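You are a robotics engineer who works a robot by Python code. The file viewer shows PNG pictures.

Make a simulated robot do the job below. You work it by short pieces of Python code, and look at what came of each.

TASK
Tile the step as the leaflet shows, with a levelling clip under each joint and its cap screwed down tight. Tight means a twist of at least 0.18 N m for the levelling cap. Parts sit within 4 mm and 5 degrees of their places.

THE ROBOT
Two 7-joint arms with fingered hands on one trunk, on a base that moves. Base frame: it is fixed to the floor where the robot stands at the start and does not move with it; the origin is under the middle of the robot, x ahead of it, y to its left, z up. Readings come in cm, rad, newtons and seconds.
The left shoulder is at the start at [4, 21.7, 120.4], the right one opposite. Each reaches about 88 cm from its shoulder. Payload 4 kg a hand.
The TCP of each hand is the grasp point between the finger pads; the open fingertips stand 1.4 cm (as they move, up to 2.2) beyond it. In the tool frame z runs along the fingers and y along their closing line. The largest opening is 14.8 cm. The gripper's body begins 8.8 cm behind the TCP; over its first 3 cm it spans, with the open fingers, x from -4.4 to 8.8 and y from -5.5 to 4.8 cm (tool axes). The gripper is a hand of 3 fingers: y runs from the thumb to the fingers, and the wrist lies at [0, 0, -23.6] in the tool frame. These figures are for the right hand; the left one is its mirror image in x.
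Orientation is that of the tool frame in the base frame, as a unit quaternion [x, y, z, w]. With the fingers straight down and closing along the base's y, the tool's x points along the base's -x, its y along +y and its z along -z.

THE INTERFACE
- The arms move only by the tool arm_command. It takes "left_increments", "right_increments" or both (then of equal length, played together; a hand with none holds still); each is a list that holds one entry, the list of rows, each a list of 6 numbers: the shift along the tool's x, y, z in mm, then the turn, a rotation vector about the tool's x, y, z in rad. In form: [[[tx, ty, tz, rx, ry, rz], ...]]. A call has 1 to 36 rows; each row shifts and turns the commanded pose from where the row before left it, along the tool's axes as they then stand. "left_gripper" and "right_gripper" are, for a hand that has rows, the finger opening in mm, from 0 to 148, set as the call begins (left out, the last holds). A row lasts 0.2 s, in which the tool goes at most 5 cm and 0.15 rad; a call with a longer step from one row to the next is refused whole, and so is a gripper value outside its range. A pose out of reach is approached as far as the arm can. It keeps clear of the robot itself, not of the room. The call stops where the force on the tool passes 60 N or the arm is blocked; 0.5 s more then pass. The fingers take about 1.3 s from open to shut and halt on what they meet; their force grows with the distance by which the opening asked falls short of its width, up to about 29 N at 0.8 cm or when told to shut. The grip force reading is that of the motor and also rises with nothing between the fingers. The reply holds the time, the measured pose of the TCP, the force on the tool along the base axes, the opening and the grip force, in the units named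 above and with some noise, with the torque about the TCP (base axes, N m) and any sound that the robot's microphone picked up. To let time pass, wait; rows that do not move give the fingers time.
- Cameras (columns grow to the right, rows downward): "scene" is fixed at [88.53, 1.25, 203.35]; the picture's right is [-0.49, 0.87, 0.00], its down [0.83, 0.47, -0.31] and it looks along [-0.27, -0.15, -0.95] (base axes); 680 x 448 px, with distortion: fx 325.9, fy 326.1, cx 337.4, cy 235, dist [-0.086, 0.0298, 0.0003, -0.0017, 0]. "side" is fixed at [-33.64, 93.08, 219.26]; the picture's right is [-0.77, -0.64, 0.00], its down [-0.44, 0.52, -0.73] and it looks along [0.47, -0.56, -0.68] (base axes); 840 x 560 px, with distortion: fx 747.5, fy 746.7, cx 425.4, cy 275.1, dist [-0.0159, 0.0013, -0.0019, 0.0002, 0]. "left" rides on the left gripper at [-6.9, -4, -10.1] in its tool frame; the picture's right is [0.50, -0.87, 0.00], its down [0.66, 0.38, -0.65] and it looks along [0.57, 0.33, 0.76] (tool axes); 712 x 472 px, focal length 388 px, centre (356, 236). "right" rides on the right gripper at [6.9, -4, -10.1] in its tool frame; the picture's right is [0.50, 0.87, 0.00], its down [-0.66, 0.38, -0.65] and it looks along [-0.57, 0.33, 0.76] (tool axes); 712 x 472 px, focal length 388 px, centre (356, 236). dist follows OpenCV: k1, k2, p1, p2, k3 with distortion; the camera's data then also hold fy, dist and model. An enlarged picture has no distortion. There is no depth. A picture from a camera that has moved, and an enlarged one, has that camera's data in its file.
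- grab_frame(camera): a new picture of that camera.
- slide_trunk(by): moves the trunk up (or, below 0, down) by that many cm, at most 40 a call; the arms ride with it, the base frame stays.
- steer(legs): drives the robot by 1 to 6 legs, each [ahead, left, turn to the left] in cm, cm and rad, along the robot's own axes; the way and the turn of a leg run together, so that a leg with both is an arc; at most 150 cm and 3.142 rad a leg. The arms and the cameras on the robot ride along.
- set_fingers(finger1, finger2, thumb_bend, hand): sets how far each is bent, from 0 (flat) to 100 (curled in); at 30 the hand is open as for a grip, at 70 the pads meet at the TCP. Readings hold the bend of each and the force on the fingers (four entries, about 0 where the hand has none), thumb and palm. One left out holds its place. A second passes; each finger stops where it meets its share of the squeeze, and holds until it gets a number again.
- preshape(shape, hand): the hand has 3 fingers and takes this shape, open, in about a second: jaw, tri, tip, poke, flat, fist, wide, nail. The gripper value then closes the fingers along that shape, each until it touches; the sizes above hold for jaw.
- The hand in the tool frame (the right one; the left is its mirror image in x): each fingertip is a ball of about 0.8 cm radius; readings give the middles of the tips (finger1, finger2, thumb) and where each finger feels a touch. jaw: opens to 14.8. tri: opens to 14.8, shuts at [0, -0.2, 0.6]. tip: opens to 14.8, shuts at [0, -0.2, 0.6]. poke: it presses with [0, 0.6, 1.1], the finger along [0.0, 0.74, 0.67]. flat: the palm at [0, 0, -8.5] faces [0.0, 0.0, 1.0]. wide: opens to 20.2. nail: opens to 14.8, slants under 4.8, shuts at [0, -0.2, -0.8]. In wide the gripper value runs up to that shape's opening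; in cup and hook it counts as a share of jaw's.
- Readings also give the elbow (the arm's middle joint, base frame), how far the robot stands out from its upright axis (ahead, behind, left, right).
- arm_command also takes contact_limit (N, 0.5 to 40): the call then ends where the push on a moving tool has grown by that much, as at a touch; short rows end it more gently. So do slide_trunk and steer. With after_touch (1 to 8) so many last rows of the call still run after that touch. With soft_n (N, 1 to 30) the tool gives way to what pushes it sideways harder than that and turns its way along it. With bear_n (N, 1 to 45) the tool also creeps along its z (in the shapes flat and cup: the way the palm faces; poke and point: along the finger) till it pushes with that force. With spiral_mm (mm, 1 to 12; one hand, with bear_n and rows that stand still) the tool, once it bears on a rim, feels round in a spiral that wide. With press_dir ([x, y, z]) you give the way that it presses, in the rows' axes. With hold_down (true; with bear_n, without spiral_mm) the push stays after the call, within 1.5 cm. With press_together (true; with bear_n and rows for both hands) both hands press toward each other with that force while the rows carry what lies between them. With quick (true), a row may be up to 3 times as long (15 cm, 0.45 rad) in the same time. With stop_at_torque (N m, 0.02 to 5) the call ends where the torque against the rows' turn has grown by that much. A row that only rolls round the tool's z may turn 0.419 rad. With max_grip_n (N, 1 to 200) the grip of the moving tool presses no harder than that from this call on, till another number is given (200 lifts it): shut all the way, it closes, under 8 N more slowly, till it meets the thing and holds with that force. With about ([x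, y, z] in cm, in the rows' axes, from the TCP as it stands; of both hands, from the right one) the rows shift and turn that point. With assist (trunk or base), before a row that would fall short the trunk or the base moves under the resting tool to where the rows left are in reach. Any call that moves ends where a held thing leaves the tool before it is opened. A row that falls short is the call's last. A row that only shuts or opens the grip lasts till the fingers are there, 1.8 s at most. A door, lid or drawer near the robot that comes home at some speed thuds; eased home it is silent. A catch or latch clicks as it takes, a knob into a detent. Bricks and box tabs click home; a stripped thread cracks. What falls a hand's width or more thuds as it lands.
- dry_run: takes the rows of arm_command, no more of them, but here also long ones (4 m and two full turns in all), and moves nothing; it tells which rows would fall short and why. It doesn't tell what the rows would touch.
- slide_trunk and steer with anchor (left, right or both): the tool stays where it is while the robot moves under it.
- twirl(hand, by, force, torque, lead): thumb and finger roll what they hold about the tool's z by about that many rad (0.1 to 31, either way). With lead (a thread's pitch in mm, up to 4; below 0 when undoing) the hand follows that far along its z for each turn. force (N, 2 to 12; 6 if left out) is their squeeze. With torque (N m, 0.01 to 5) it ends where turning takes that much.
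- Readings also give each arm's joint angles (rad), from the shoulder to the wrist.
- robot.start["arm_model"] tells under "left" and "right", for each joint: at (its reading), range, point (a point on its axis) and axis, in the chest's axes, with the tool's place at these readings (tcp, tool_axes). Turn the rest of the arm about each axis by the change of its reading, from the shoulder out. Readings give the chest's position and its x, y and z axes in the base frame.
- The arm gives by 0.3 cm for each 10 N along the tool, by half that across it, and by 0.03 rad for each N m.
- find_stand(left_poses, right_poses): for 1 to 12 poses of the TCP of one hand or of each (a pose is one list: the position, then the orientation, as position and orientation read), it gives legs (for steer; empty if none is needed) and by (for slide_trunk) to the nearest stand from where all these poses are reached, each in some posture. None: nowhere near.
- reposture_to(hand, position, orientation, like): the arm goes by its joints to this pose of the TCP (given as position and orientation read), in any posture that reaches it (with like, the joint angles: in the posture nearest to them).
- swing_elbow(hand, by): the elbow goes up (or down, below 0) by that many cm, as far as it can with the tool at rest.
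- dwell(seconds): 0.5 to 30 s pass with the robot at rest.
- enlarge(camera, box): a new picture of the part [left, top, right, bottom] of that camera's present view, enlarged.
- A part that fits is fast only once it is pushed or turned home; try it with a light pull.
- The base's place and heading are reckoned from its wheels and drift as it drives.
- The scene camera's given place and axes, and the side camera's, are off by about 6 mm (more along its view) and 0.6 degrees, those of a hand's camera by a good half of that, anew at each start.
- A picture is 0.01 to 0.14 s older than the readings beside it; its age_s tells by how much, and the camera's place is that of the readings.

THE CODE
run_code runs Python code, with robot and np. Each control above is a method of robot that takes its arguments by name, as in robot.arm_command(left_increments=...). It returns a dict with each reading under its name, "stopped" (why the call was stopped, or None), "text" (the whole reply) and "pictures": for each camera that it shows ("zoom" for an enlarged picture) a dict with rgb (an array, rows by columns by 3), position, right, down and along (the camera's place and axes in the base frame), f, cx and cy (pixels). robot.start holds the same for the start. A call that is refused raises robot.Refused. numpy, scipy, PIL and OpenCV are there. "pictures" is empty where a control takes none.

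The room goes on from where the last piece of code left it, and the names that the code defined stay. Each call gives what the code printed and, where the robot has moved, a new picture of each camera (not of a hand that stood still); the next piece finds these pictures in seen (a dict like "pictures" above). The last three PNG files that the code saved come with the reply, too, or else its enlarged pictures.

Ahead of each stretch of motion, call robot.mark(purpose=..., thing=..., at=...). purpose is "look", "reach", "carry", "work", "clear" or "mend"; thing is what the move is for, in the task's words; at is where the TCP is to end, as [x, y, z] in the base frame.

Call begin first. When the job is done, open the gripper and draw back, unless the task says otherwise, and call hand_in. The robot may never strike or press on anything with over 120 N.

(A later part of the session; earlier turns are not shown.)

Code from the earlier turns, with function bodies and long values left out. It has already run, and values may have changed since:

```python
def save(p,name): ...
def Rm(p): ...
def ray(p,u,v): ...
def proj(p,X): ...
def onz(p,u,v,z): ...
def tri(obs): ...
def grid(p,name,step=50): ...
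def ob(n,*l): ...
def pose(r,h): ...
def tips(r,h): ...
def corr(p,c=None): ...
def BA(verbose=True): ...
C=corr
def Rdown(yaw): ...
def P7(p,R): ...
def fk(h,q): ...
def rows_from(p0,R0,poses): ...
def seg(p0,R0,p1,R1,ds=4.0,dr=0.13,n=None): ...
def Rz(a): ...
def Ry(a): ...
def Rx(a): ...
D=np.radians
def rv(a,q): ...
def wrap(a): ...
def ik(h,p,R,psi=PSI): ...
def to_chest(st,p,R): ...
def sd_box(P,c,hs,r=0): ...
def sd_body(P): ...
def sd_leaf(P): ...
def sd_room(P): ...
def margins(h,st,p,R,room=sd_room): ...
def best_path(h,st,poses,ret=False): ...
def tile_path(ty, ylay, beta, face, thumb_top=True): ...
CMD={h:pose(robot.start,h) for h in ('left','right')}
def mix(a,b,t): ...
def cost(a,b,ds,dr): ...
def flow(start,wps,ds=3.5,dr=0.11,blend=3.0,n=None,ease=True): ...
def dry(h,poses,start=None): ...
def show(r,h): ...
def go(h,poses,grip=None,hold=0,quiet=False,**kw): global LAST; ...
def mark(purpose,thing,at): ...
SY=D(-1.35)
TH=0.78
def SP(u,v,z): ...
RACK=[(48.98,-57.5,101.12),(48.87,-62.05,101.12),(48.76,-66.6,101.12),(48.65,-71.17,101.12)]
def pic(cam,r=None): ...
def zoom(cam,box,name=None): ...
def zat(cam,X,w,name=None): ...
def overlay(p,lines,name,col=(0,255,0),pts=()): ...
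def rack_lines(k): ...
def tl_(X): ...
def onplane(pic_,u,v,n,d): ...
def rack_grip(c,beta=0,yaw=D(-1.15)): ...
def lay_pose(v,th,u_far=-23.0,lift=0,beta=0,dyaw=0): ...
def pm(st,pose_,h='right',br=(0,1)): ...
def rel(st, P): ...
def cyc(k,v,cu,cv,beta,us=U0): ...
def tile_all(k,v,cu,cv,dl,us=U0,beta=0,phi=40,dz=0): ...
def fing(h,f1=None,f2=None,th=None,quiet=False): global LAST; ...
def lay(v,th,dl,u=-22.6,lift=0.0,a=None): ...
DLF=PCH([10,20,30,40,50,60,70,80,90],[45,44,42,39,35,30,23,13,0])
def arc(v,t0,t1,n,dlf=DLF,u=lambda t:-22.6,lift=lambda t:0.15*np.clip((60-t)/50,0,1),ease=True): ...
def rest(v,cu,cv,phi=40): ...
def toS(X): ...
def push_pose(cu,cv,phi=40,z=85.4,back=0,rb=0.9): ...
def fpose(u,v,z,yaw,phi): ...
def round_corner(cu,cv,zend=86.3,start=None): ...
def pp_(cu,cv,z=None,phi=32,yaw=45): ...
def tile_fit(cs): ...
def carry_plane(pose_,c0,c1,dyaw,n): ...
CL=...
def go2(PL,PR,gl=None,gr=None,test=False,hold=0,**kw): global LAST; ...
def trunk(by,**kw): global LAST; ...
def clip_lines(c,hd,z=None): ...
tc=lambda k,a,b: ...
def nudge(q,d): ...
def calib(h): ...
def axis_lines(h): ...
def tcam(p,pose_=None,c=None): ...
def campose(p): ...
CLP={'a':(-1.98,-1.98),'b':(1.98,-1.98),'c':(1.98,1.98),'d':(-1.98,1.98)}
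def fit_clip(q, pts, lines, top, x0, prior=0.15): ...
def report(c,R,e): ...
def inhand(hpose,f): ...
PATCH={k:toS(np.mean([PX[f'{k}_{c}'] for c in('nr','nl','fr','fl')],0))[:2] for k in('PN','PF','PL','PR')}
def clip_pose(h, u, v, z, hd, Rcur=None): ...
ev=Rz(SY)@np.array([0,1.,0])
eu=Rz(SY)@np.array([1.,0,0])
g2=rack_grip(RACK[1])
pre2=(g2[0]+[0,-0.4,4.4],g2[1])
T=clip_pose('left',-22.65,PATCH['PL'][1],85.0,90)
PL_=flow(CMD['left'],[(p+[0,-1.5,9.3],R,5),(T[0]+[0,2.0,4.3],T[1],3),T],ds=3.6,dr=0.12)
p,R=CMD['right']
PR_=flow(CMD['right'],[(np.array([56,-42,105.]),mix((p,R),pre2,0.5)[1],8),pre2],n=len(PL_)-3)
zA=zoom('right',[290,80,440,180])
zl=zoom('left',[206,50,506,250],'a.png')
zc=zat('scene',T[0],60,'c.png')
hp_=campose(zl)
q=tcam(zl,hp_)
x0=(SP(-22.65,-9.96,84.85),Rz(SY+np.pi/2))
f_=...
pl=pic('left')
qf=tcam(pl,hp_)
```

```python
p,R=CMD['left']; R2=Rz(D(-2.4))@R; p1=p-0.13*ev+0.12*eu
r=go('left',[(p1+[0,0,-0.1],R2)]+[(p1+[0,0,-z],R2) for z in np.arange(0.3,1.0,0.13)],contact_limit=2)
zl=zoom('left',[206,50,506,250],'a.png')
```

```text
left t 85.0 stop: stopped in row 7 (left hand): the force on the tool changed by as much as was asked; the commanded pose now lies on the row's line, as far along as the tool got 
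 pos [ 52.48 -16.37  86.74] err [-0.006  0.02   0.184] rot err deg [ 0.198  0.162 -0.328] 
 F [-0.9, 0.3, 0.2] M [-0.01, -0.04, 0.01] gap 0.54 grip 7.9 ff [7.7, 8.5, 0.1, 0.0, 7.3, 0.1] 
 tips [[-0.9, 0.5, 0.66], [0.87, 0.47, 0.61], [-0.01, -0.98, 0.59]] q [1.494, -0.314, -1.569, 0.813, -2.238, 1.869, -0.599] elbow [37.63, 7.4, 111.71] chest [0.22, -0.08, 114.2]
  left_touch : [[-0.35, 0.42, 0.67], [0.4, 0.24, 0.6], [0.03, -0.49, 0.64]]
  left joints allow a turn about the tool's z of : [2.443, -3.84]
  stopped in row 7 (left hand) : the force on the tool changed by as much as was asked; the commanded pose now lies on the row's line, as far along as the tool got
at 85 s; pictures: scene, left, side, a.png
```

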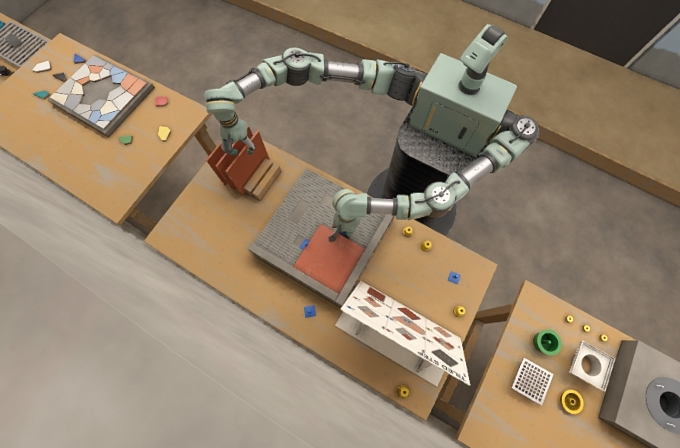

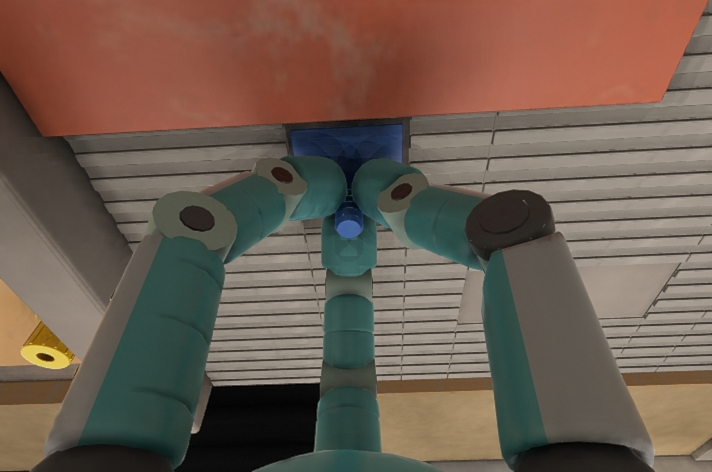

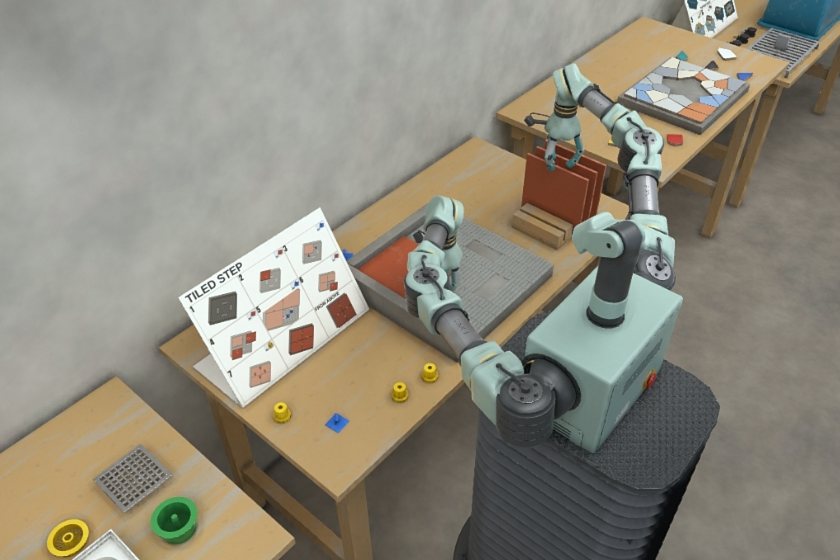

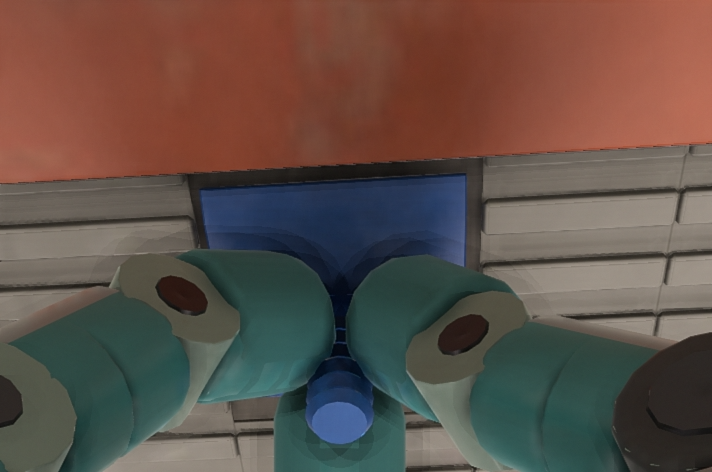

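```python
p,R=CMD['left']; p1=p+[0,0,0.25]
mark('work','levelling clip',p1+2.9*eu)
P=[(p,R),(p1+0.1*eu,R)]+[(p1+eu*s,R) for s in np.arange(0.45,2.9,0.34)]
print(dry('left',P), P[-1][0]-p)
r=go('left',P,grip=12,contact_limit=2.2)
zl=zoom('left',[206,50,506,250],'a.png')
```

```text
every row is in reach [ 2.829 -0.067  0.25 ]
left t 87.9 stop: None 
 pos [ 55.18 -16.31  87.1 ] err [-0.129  0.127  0.11 ] rot err deg [0.087 0.137 0.   ] 
 F [0.0, -0.1, -0.1] M [0.03, 0.0, -0.01] gap 1.18 grip 0.0 ff [0.0, 0.1, 0.0, 0.0, 0.0, 0.0] 
 tips [[-1.22, 0.74, 0.63], [1.12, 0.75, 0.58], [0.02, -1.39, 0.64]] q [1.506, -0.408, -1.581, 0.531, -2.201, 1.854, -0.778] elbow [36.14, 4.14, 112.38] chest [0.22, -0.09, 114.2]
  left joints allow a turn about the tool's z of : [2.269, -3.665]
at 88 s; pictures: scene, left, side, a.png
```

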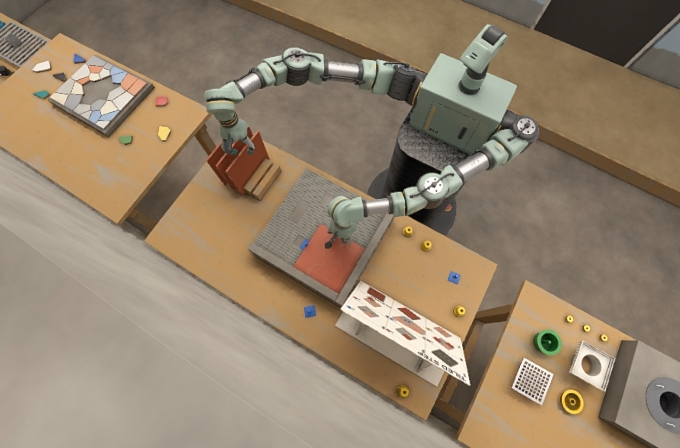

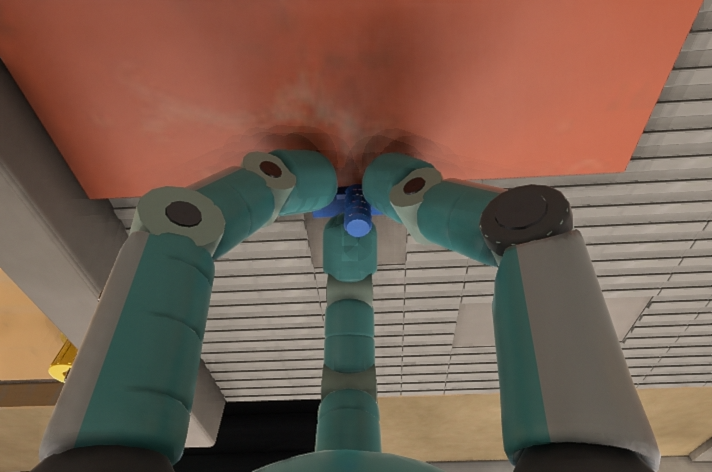

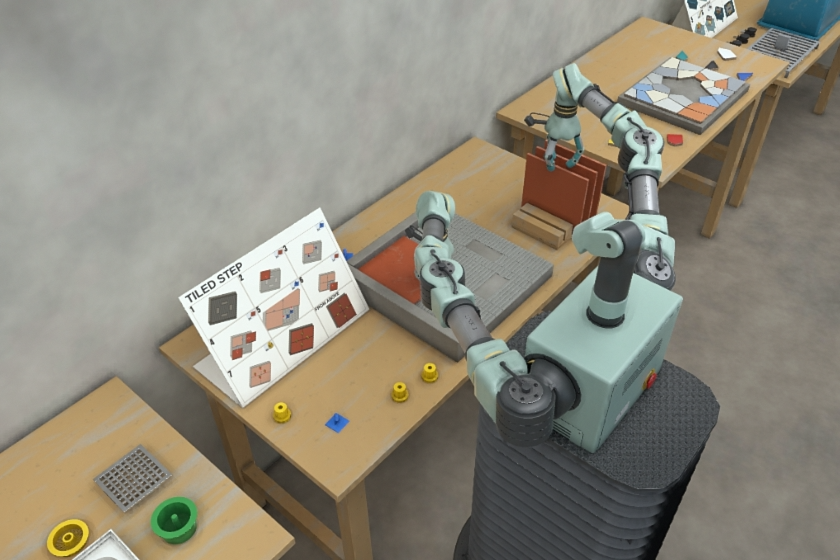

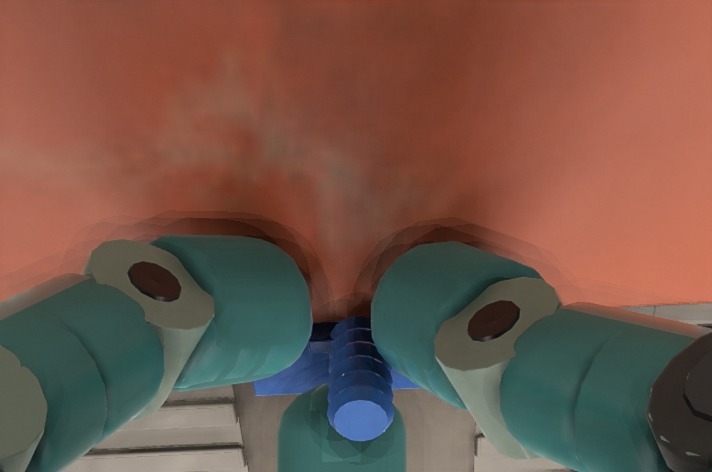

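```python
hp_=campose(zl); q=tcam(zl,hp_); print(toS(hp_[0]))
print('tile edge',toS(onz(q,320,323,85.17)),toS(onz(q,680,304,85.17)),'stem top',toS(onz(q,360,420,87.3)),'foot rear',toS(onz(q,256,395,84.22)),toS(onz(q,415,388,84.22)),'patch side',toS(onz(q,238,420,84.38)),toS(onz(q,477,425,84.38)))
qa=tcam(zA,campose(zA)); save(zA,'b.png'); z8=zoom('left',[315,170,395,223],'a.png')
```

```text
[-19.884 -10.022  86.971]
tile edge [-19.908  -9.774  85.17 ] [-19.881 -15.373  85.17 ] stem top [-20.149 -10.387  87.3  ] foot rear [-22.036  -8.4    84.22 ] [-22.042 -11.28   84.22 ] patch side [-22.472  -8.024  84.38 ] [-22.846 -12.399  84.38 ]
at 88 s; pictures: b.png, a.png
```

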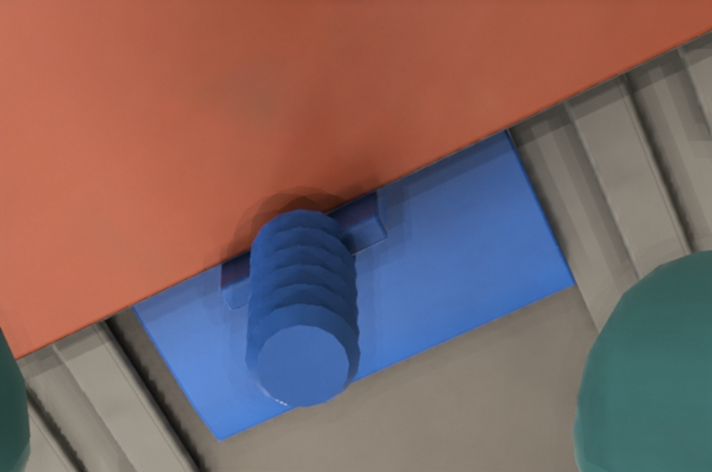

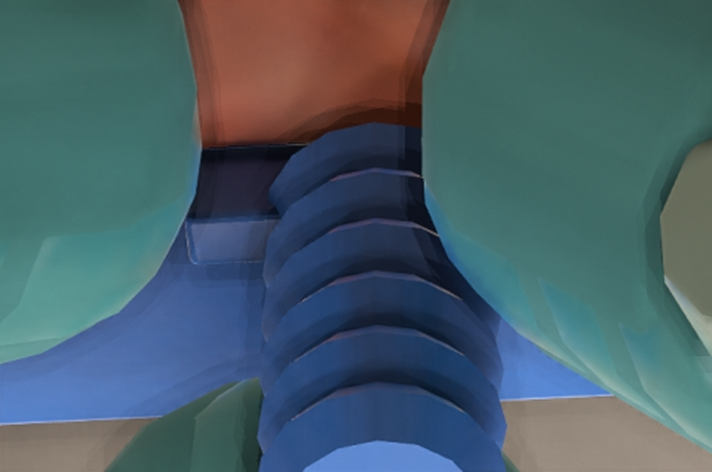

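```python
def rack_grip(c,off=0.1,dep=1.75,yaw=D(-1.15)):
    Rt=Rdown(-np.pi/2+yaw); return np.array(c,float)+Rt@np.array([0,-off,dep]),Rt
def top_path(cu,cv,start,zend=86.9,du=1.0):
    W=[(*fpose(cu-12.8,cv-1.0,82.9,3,10),1.2),(*fpose(cu-13.6,cv-3.5,86.9,15,11),2),(*fpose(cu-6,cv-2.5,88.2,35,22),4),fpose(cu+du,cv,zend,45,30)]
    return [start]*3+flow(start,W,ds=2.8,dr=0.12)
def cycle(k,v,tu,tv,dz=0,dlf=DLF):
    g=rack_grip(RACK[k]); P=[g,(g[0]+[0,1.5,6],g[1]),lay(v,10,45,lift=2.6),lay(v,10,45)]+arc(v,10,90,11,dlf=dlf,ease=False)
    P+=top_path(-32.6,v,P[-1])[3::2]+[fpose(-31.6,v,85.5,45,30),fpose(tu+1.8,tv+0.8,85.5,45,30)]
    return [(p-[0,0,dz],R) for p,R in P]
for dz in (0,6,10,14):
    for v in (-20,-22,-25): print(dz,v,dry('right',cycle(1,v,-30.2,-9.9,dz))[:140])
    print(dz,'t3',dry('right',cycle(2,-33,-10,-30,dz))[:200])
```

```text
0 -20 right hand would fall short: row 12, 13, 14, 15, 16, 17, 18, 19, 20 (row 12: joint 4 at its end (1 is at the shoulder); short by 1.5 cm and 
0 -22 right hand would fall short: row 13, 14, 15, 16, 17, 18, 19 (row 13: joint 4 at its end (1 is at the shoulder); short by 2.8 cm and 0.157 ra
0 -25 right hand would fall short: row 14, 15, 16, 17, 18 (row 14: joint 4, 5 at its end (1 is at the shoulder); short by 3.2 cm and 0.157 rad; an
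0 t3 right hand would fall short: row 23 (row 23: joint 1 at its end (1 is at the shoulder); short by 4.2 cm and 0.0 rad; another posture of the arm reaches the last pose; with assist the robot looks for a
6 -20 right hand would fall short: row 15 (row 15: the arm would meet the robot's body; short by 0.9 cm and 0.052 rad; another posture of the arm 
6 -22 every row is in reach
6 -25 right hand would fall short: row 15 (row 15: the arm would meet the robot's body; short by 2.8 cm and 0.157 rad; another posture of the arm 
6 t3 right hand would fall short: row 21, 23 (row 21: joint 5 at its end (1 is at the shoulder); short by 1.6 cm and 0.052 rad; another posture of the arm reaches the last pose; with assist the robot looks
10 -20 right hand would fall short: row 15 (row 15: the arm would meet the robot's body; short by 1.0 cm and 0.052 rad; another posture of the arm 
10 -22 every row is in reach
10 -25 every row is in reach
10 t3 right hand would fall short: row 13, 14, 15, 16, 17, 18, 19 (row 13: joint 3 at its end (1 is at the shoulder); short by 1.4 cm and 0.087 rad; another posture of the arm reaches the last pose; with as
14 -20 every row is in reach
14 -22 every row is in reach
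14 -25 every row is in reach
14 t3 right hand would fall short: row 15 (row 15: the arm would meet the robot's body; short by 1.7 cm and 0.087 rad; another posture of the arm reaches the last pose; with assist the robot looks for a pla
at 88 s; pictures: scene, side
```

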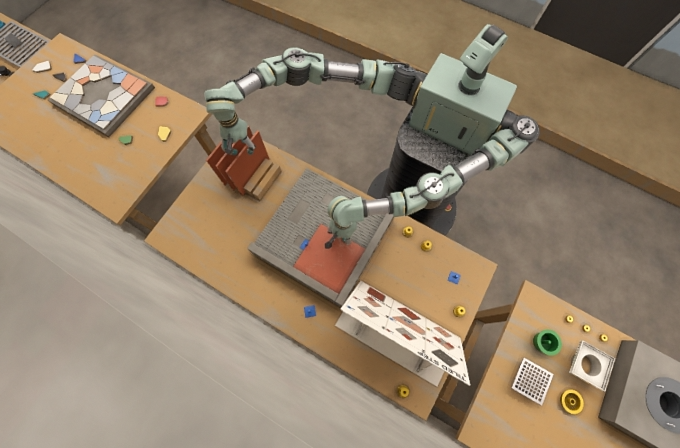

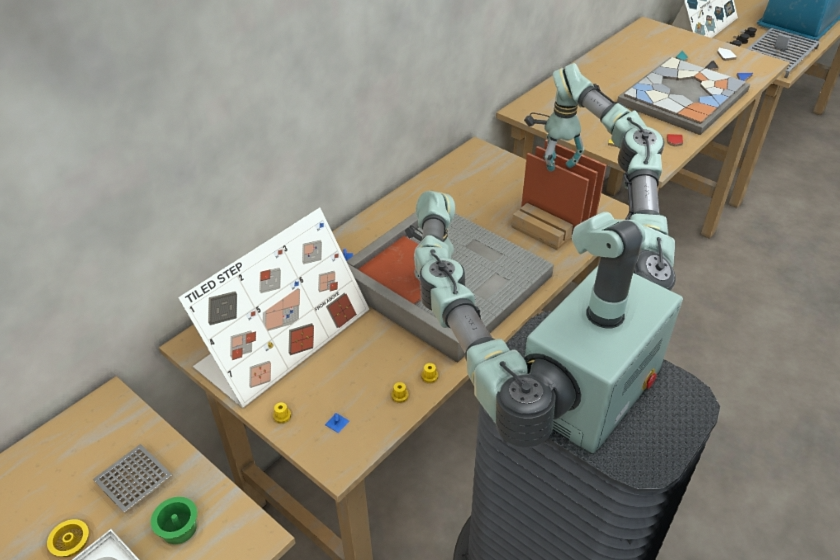

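```python
p,R=CMD['left']
mark('clear','levelling clip',p+[0,0,12.5])
r=go('left',[(p-0.25*eu+[0,0,0.3],R)],grip=28,quiet=True)
r=trunk(12.5,anchor='right')
show(r,'right')
pr=pic('right'); q=tcam(pr); save(pr,'a.png')
zs=zat('side',SP(-15,-15,85),110,'b.png'); zl=zat('left',SP(-20,-10,85),150,'c.png')
```

```text
left err [ 0.101  0.021 -0.12 ]
right err [-0.07  0.1  -0.32]
None [0.27, -0.22, 126.83]
right t 91.1 stop: None 
 pos [ 48.82 -61.35 103.5 ] err [-0.07  0.1  -0.32] rot err deg [ 0.344 -0.003  0.119] 
 F [-0.4, -0.4, -0.6] M [-0.01, -0.03, -0.02] gap 4.33 grip 0.3 ff [0.0, 0.1, 0.0, 0.1, 0.1, 0.0] 
 tips [[2.5, 1.52, 0.65], [-2.59, 1.53, 0.66], [0.07, -2.98, 0.49]] q [1.709, 1.147, -1.803, 0.984, -2.032, 1.824, -2.299] elbow [21.44, -53.89, 128.63] chest [0.27, -0.22, 126.83]
at 91 s; pictures: scene, left, side, a.png, b.png, c.png
```

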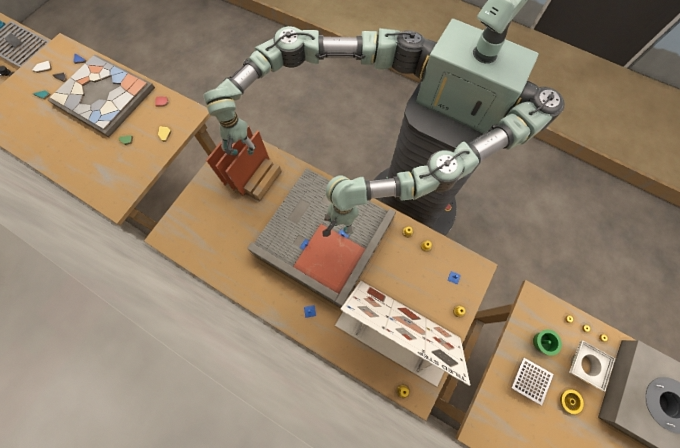

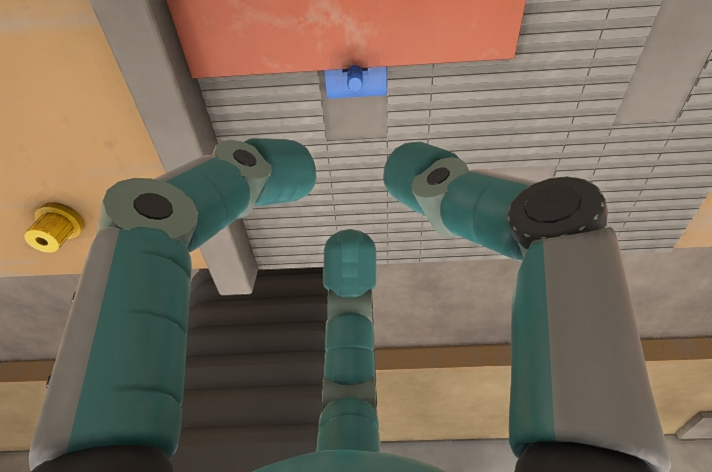

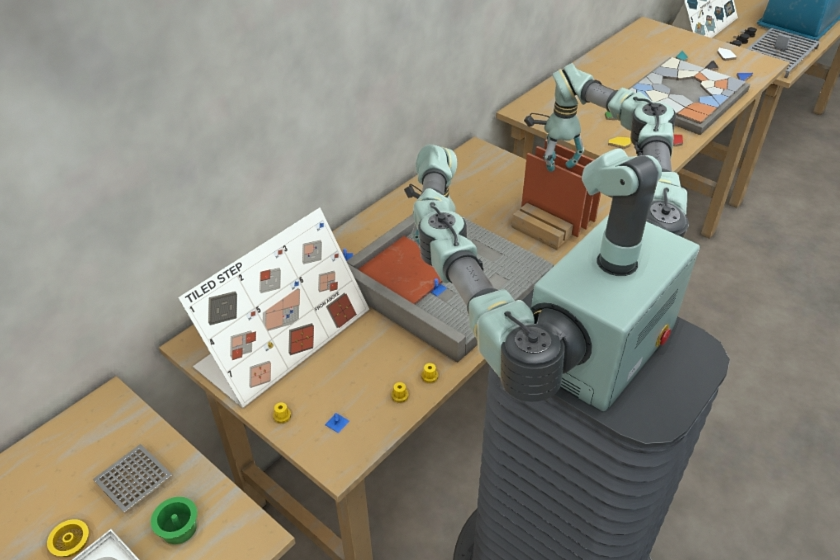

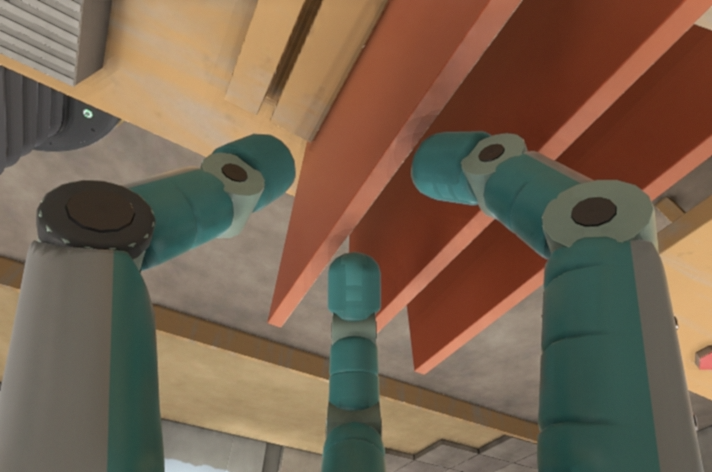

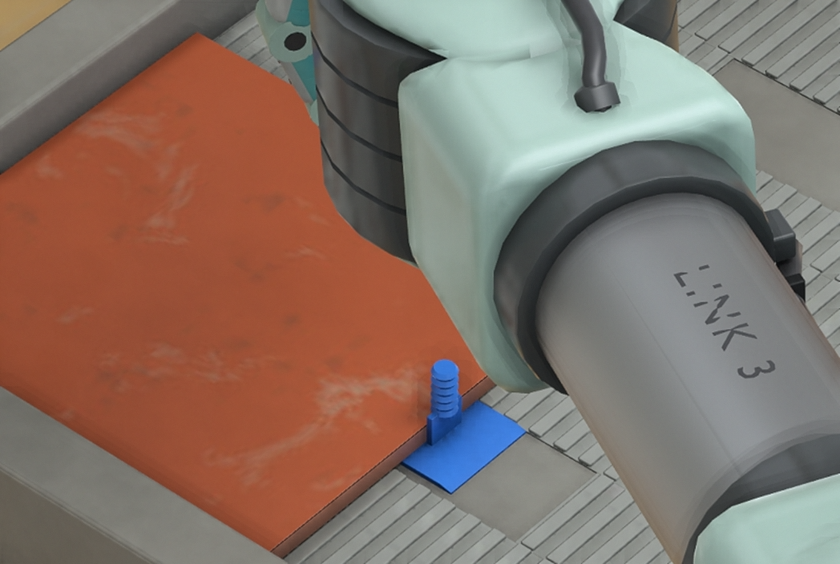

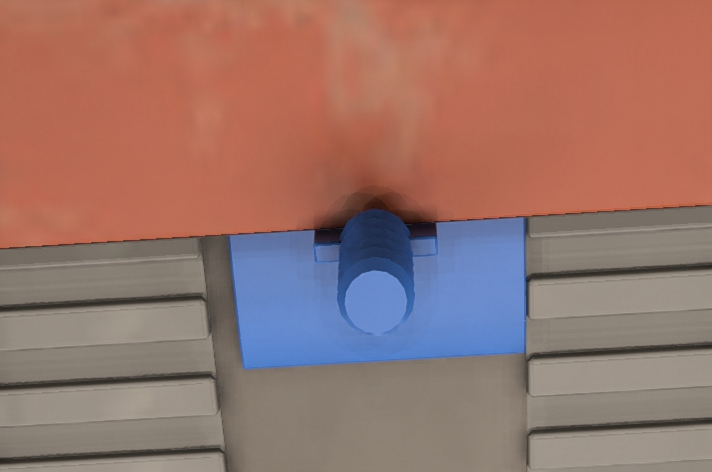

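```python
q=tcam(pr)
for z in (2.3,2.5,2.7): print(z,[onz(q,u,v,z)[:2] for u,v in [(269,322),(281,326),(488,0),(523,0)]])
print(CMD['right'][0],CMD['right'][1].T@(np.array(RACK[1])-CMD['right'][0]))
print('c2 now',onz(C(zat('side',CL[2][0],60,'a.png')),420,282,81.5))
```

```text
2.3 [array([-9.434,  0.31 ]), array([-9.445,  0.971]), array([6.876, 0.213]), array([7.343, 1.033])]
2.5 [array([-9.704,  0.38 ]), array([-9.716,  1.052]), array([6.875, 0.281]), array([7.35 , 1.114])]
2.7 [array([-9.975,  0.449]), array([-9.987,  1.132]), array([6.875, 0.349]), array([7.358, 1.196])]
[ 48.89 -61.45 103.82] [-0.008  0.6    2.7  ]
c2 now [46.427 29.11  81.5  ]
at 91 s; pictures: a.png
```

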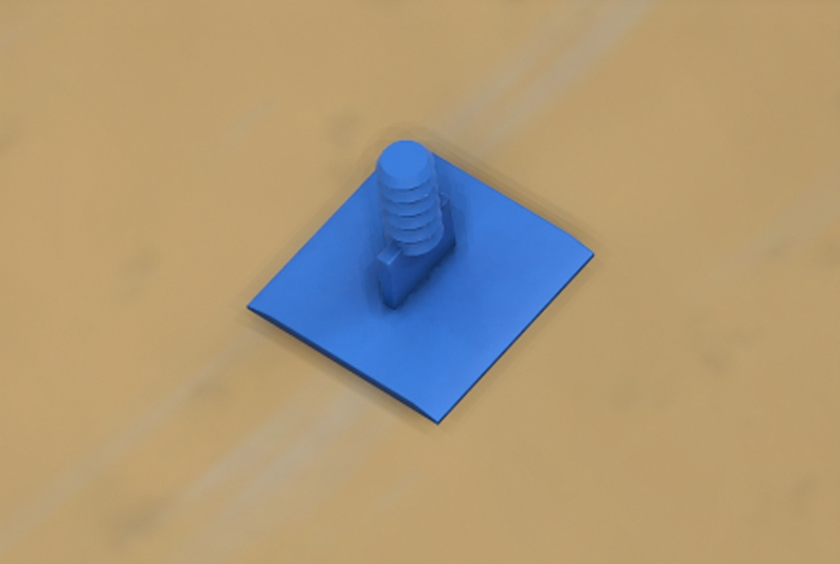

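```python
def vm(h,st,p,yaws=(0,90,180,270)):
    o=[]
    for y in yaws:
        m=margins(h,st,np.array(p,float),Rdown(D(y)))
        if m is None: return -9
        q,jm,cb,cr,E=m; o.append(np.minimum(jm,np.minimum(cb,cr+1)[None]/12).max())
    return round(float(max(o)),2)
def lay4(dlf=DLF):
    g=rack_grip(RACK[3]); return [g,(g[0]+[0,1.5,6],g[1]),mix((g[0]+[0,1.5,6],g[1]),lay(-33,10,45,u=-27,lift=2.6),.5),lay(-33,10,45,u=-27)]+arc(-33,10,90,10,dlf=dlf,ease=False,u=lambda t:-22-7*np.sin(D(float(dlf(t)))))
for st in [(9,-5,25),(9,-5,35),(9,-8,35),(9,-2,45),(9,-6,45),(5,-8,45),(9,-6,55)]:
    o=[]
    for z in (112,120,128):
        s=(st[0],st[1],D(st[2]),z)
        o.append((z,'c4',vm('right',s,CL[4][0]+[0,0,2.8]),'c2',vm('right',s,CL[2][0]+[0,0,2.8]),'PN',vm('right',s,SP(-30.4,-22.5,87)),'t4',round(float(best_path('right',s,lay4())),2)))
    print(st,*o,sep='\n   ')
```

```text
(9, -5, 25)
   (112, 'c4', -9, 'c2', 0.22, 'PN', -0.12, 't4', -0.28)
   (120, 'c4', -9, 'c2', 0.2, 'PN', -0.05, 't4', 0.13)
   (128, 'c4', -9, 'c2', 0.11, 'PN', 0.09, 't4', 0.11)
(9, -5, 35)
   (112, 'c4', 0.47, 'c2', 0.46, 'PN', -0.19, 't4', -0.28)
   (120, 'c4', 0.33, 'c2', 0.43, 'PN', -0.12, 't4', -0.28)
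   (128, 'c4', -9, 'c2', 0.35, 'PN', 0.03, 't4', 0.11)
(9, -8, 35)
   (112, 'c4', 0.43, 'c2', 0.37, 'PN', -0.22, 't4', -0.28)
   (120, 'c4', 0.27, 'c2', 0.34, 'PN', -0.15, 't4', 0.05)
   (128, 'c4', -9, 'c2', 0.25, 'PN', 0.0, 't4', 0.02)
(9, -2, 45)
   (112, 'c4', 0.57, 'c2', 0.77, 'PN', -0.16, 't4', -9.0)
   (120, 'c4', 0.57, 'c2', 0.75, 'PN', -0.09, 't4', -9.0)
   (128, 'c4', 0.38, 'c2', 0.66, 'PN', 0.06, 't4', -9.0)
(9, -6, 45)
   (112, 'c4', 0.57, 'c2', 0.66, 'PN', -0.24, 't4', -0.28)
   (120, 'c4', 0.57, 'c2', 0.64, 'PN', -0.16, 't4', -0.28)
   (128, 'c4', 0.36, 'c2', 0.56, 'PN', -0.01, 't4', 0.09)
(5, -8, 45)
   (112, 'c4', 0.29, 'c2', 0.64, 'PN', -0.14, 't4', -0.28)
   (120, 'c4', 0.06, 'c2', 0.61, 'PN', -0.07, 't4', -0.28)
   (128, 'c4', -9, 'c2', 0.51, 'PN', 0.07, 't4', 0.14)
(9, -6, 55)
   (112, 'c4', 0.57, 'c2', 0.82, 'PN', -0.22, 't4', -9.0)
   (120, 'c4', 0.57, 'c2', 0.88, 'PN', -0.15, 't4', -0.06)
   (128, 'c4', 0.56, 'c2', 0.77, 'PN', 0.0, 't4', -0.02)
at 91 s; pictures: none, as the robot has not moved
```

```python
p,R=CMD['right']; ex=R[:,0]; ey=R[:,1]
pg=p+0.12*ex+0.6*ey+[0,0,-4.25]
mark('reach','tile',pg-0.6*ey)
PL_=flow(CMD['left'],[(CL[2][0]+[0,0,17],Rdown(D(125.3)))],ds=4.2)
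PR_=flow(CMD['right'],[(pg+[0,0,3.0],R,0.8),(pg+[0,0,0.2],R,0.3),(pg-0.6*ey,R)],n=len(PL_))
print(go2(PL_,PR_,test=True))
r=go2(PL_,PR_,max_grip_n=200)
print(r['right_bend'])
```

```text
['every row is in reach', 'left fingertips at the last pose, as now bent (base frame): [[48.0, 30.3, 96.5], [44.9, 28.1, 96.5], [48.4, 26.5, 96.5]]']
left t 95.0 stop: None 
 pos [47.18 28.4  97.16] err [-0.17  0.08  0.16] rot err deg [0.074 0.144 0.085] 
 F [-0.3, 1.3, 1.2] M [0.0, -0.02, -0.03] gap 2.78 grip 0.1 ff [0.0, 0.1, 0.0, 0.0, 0.0, 0.0] 
 tips [[-1.92, 1.06, 0.58], [1.87, 1.08, 0.62], [0.02, -2.14, 0.65]] q [1.417, 0.92, -1.564, 1.854, -2.253, 1.798, -0.574] elbow [28.15, 48.86, 123.77] chest [0.25, -0.05, 126.99]
  left joints allow a turn about the tool's z of : [2.618, -4.014]
  right joints allow a turn about the tool's z of : [5.411, -0.698]
right t 95.0 stop: None 
 pos [ 48.98 -61.54  99.43] err [-0.03  -0.087 -0.14 ] rot err deg [ 0.344 -0.003  0.119] 
 F [0.0, -0.9, -0.1] M [0.01, -0.03, 0.0] gap 4.33 grip 0.1 ff [0.0, 0.1, 0.0, 0.0, 0.1, 0.1] 
 tips [[2.5, 1.52, 0.65], [-2.59, 1.53, 0.66], [0.07, -2.98, 0.49]] q [1.587, 1.136, -1.77, 0.96, -1.972, 1.705, -2.257] elbow [22.16, -53.52, 127.18] chest [0.25, -0.05, 126.99]
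  left joints allow a turn about the tool's z of : [2.618, -4.014]
  right joints allow a turn about the tool's z of : [5.411, -0.698]
[58.0, 58.0, 59.0]
at 95 s; pictures: scene, right, left, side
```

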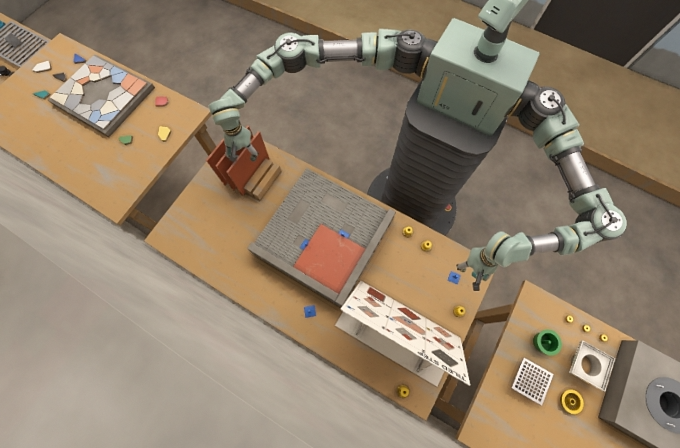

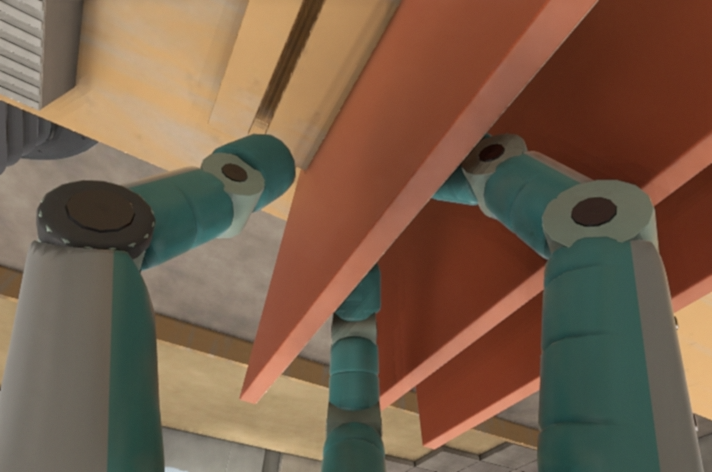

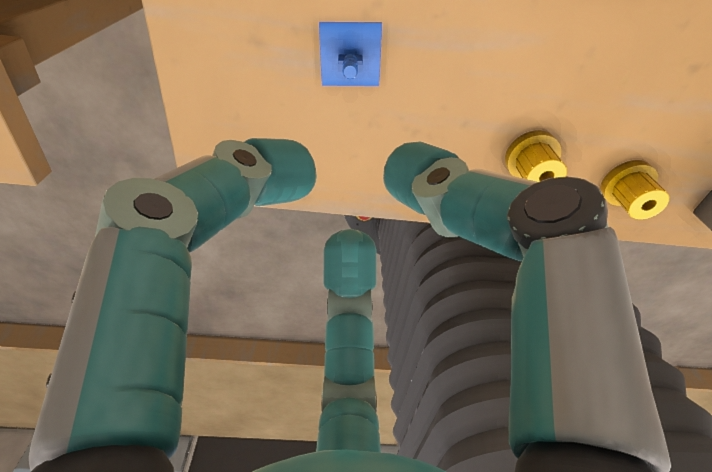

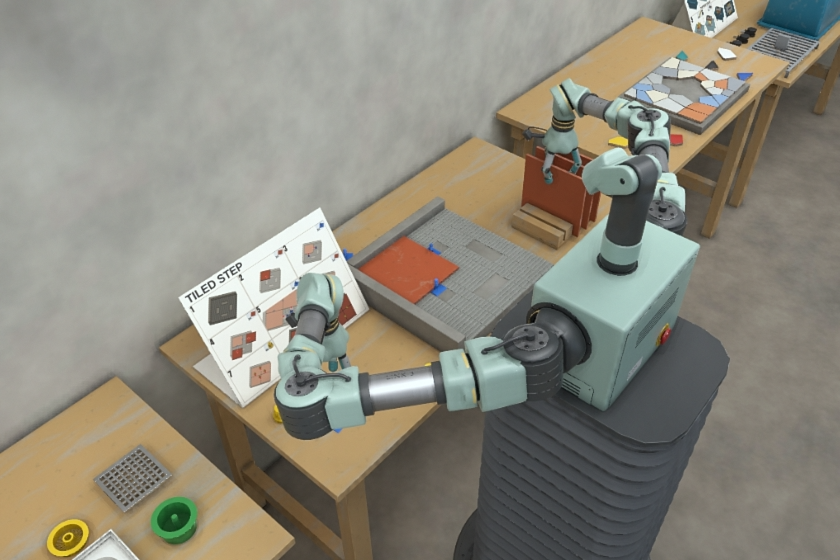

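```python
r=fing('right',th=90)
ff=r['right_finger forces']
if min(ff[0],ff[1])>8:
    mark('carry','tile',lay(-22,90,0)[0])
    p,R=CMD['right']
    r=go('right',flow(CMD['right'],[(p+[0,0.8,1.0],R,0.8),(p+[0,1.0,6.0],R)],ds=1.8))
    z1=zat('side',[49,-61,96],170,'b.png'); z2=zat('scene',[49,-61,97],113,'c.png'); pr=pic('right')
```

```text
right t 96.2 stop: None 
 pos [ 48.83 -61.46  99.31] err [-0.18  -0.007 -0.26 ] rot err deg [-0.001 -0.115  0.119] 
 F [-0.6, -1.8, 0.3] M [-0.16, 0.0, -0.02] gap 1.84 grip 13.4 ff [7.0, 7.3, 0.0, 0.1, 13.4, 0.1] 
 tips [[2.58, 2.31, 0.58], [-2.54, 2.28, 0.54], [0.03, 0.52, -0.42]] q [1.587, 1.136, -1.77, 0.963, -1.974, 1.702, -2.253] elbow [21.78, -53.52, 126.92] chest [0.26, -0.08, 126.99]
  left_mean force : [0.01, 0.17, 0.06]
  right_mean force : [0.0, -0.47, -0.05]
  right_touch : [[2.57, 1.73, 0.6], [-2.59, 1.78, 0.56], [-0.02, 1.01, -0.28]]
 bend [56.0, 56.0, 80.0]
at 96 s; pictures: scene, right, side
```

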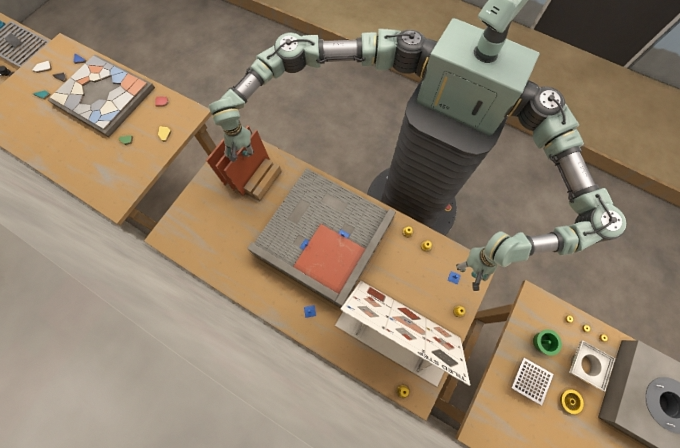

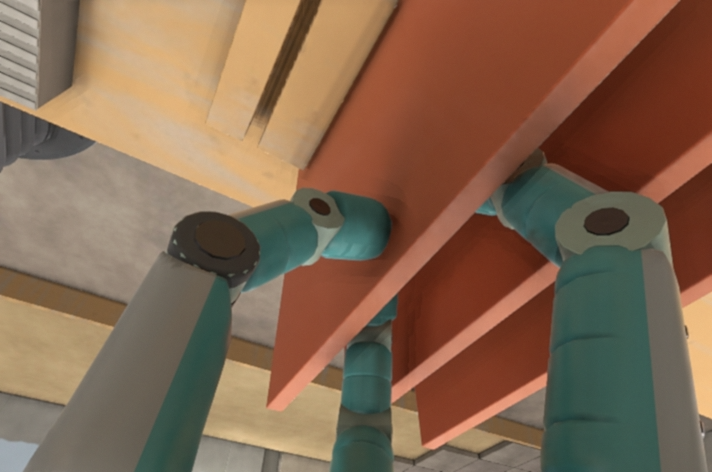

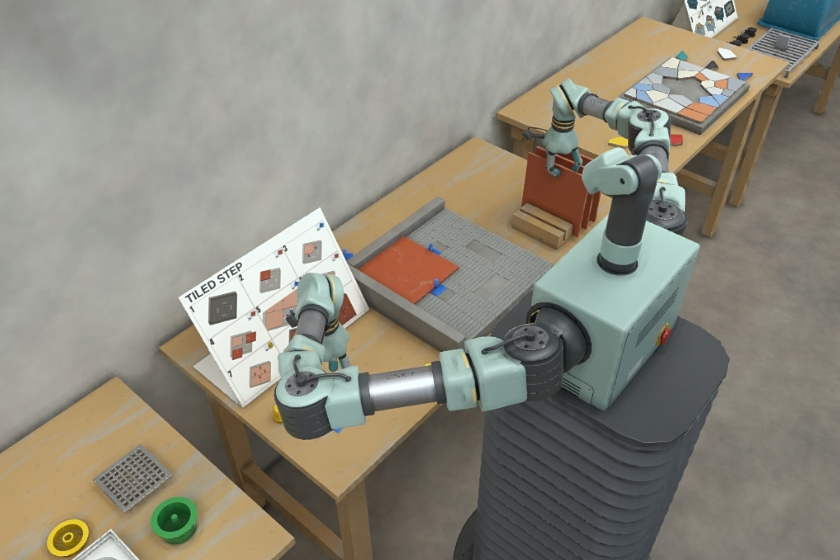

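```python
r=robot.dwell(seconds=0.5); LAST=r; print(r['right_finger forces'],r['right_bend'])
if r['right_finger forces'][4]<22: r=fing('right',th=92)
ff=r['right_finger forces']
if min(ff[0],ff[1])>10:
    mark('carry','tile',lay(-22,90,0)[0])
    p,R=CMD['right']
    r=go('right',flow(CMD['right'],[(p+[0,0.8,1.0],R,0.8),(p+[0,1.0,6.0],R)],ds=1.8))
    z1=zat('side',[49,-61,96],170,'b.png'); z2=zat('scene',[49,-61,97],113,'c.png'); pr=pic('right')
```

```text
[8.0, 8.0, 0.1, 0.1, 15.2, 0.0] [56.0, 56.0, 80.0]
right t 98.0 stop: None 
 pos [ 48.88 -61.34  99.3 ] err [-0.13   0.113 -0.27 ] rot err deg [-0.001 -0.115  0.119] 
 F [-0.3, 1.8, 0.2] M [-0.19, 0.0, 0.0] gap 1.77 grip 22.5 ff [10.5, 10.4, 0.0, 0.0, 23.3, 0.0] 
 tips [[2.64, 2.5, 0.59], [-2.68, 2.69, 0.69], [0.06, 0.79, -0.35]] q [1.587, 1.136, -1.77, 0.967, -1.976, 1.702, -2.25] elbow [21.78, -53.63, 126.84] chest [0.26, -0.03, 126.99]
  left_mean force : [0.08, -0.16, -0.03]
  right_mean force : [-0.17, 0.26, 0.06]
  right_touch : [[2.65, 2.1, 0.59], [-2.76, 2.1, 0.61], [0.03, 1.25, -0.33]]
 bend [55.0, 55.0, 86.0]
right t 99.6 stop: None 
 pos [ 48.78 -60.6  105.49] err [-0.23  -0.147 -0.08 ] rot err deg [ 0.457 -0.119  0.119] 
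 F [-0.4, -0.1, -7.4] M [0.08, 0.0, 0.01] gap 1.8 grip 22.8 ff [11.7, 11.4, 0.0, 0.0, 22.2, 0.0] 
 tips [[2.72, 2.59, 0.66], [-2.68, 2.69, 0.69], [0.03, 1.0, -0.35]] q [1.749, 1.152, -1.806, 1.023, -2.059, 1.871, -2.286] elbow [21.43, -53.95, 129.59] chest [0.38, -0.19, 127.11]
  right_touch : [[2.66, 2.12, 0.57], [-2.72, 2.17, 0.65], [0.02, 1.35, -0.23]]
  right joints allow a turn about the tool's z of : [5.585, -0.698]
at 100 s; pictures: scene, right, side, b.png, c.png
```

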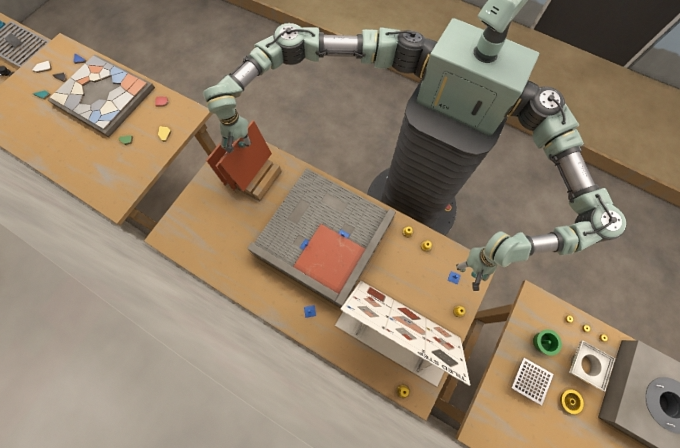

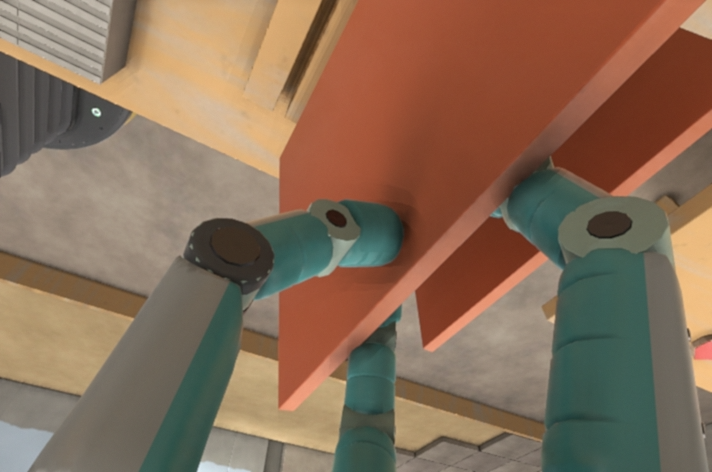

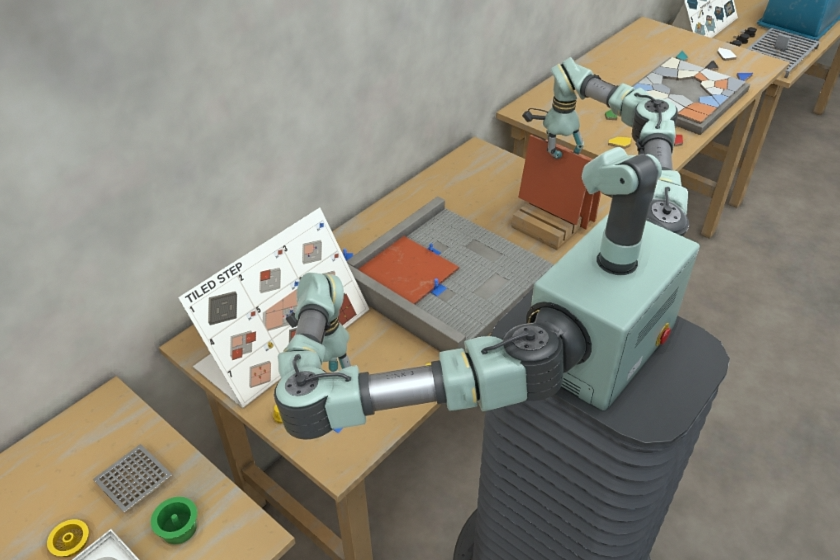

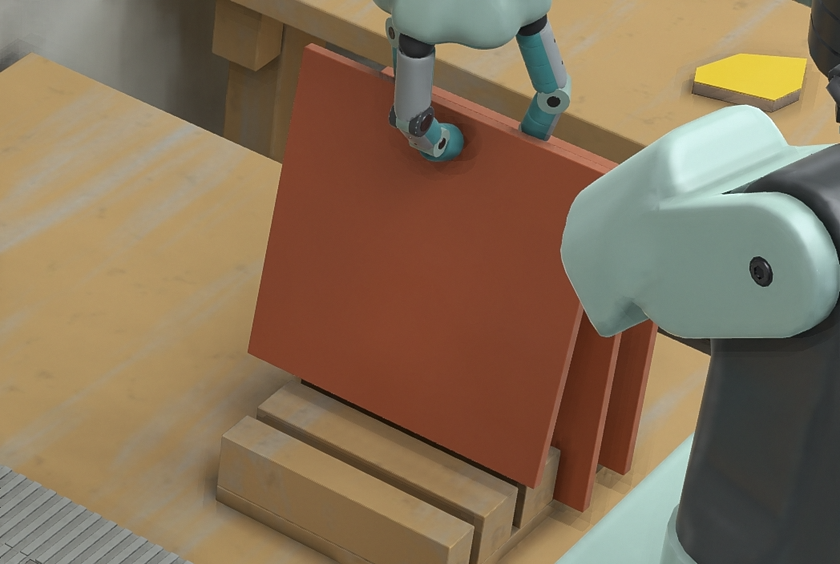

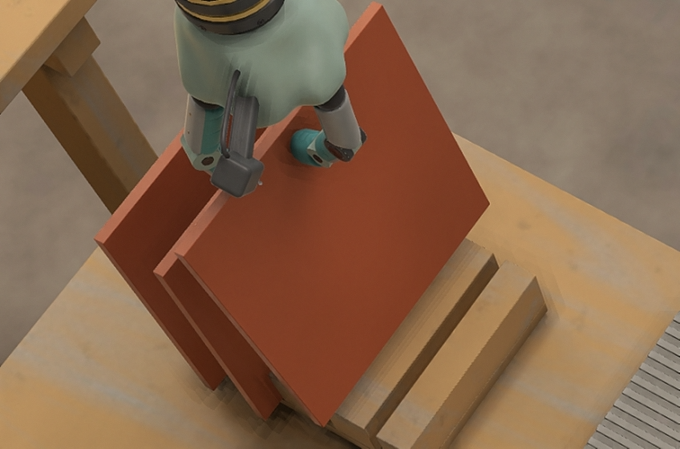

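```python
def grip_from(pts,hp):
    # pts: glaze corners far-top, far-bottom, near-bottom (base frame)
    p,R=hp; ft,fb,nb=[R.T@(x-p) for x in pts]; print('tool',ft,fb,nb)
    d=fb-ft; a=np.degrees(np.arctan2(-d[1],d[2])); L=np.linalg.norm(d); d/=L; n=np.array([0,d[2],-d[1]])
    piv=(fb+nb)/2+n*TH+d*(19.9-L)/2; print('a',a,'L',L,'piv',piv); return dict(piv=piv,a=a)
pts=[tri([(C(z1),*a_),(C(z2),*b_)]) for a_,b_ in [((305,48),(181,256)),((249,352),(323,427)),((533,488),(489,204))]]; print(pts)
hp_=((pose(LAST,'right')[0]+campose(pr)[0])/2,campose(pr)[1]); print(hp_[0])
GR=grip_from([x[0] for x in pts],hp_)
def plan_lay(v,dlf=DLF,u=lambda t:-22.6,n=22):
    a=GR['a']; d0=float(dlf(10)); return [lay(v,a,d0,u=u(a),lift=2.8),lay(v,a,d0,u=u(a),lift=0.15)],arc(v,a,90,n,dlf=dlf,u=u)
for v in (-19,-21,-23):
    A_,B_=plan_lay(v,n=14); print(v,dry('right',A_+B_+top_path(-32.6,v,B_[-1])[3:]+[fpose(-31.6,v,85.5,45,30),fpose(-28.4,-9,85.5,45,30)])[:170])
```

```text
[(array([ 58.779, -62.532, 106.882]), [0.05, 0.05]), (array([ 58.682, -59.436,  87.414]), [0.02, 0.02]), (array([ 38.881, -58.972,  87.474]), [0.01, 0.01])]
[ 48.744 -60.58  105.392]
tool [10.072  1.753 -1.487] [ 9.883 -1.173 18.006] [-9.923 -1.272 17.912]
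a 8.538059898856782 L 19.71277373732785 piv [-0.021 -0.465 18.167]
-19 every row is in reach
-21 every row is in reach
-23 every row is in reach
at 100 s; pictures: scene, side
```

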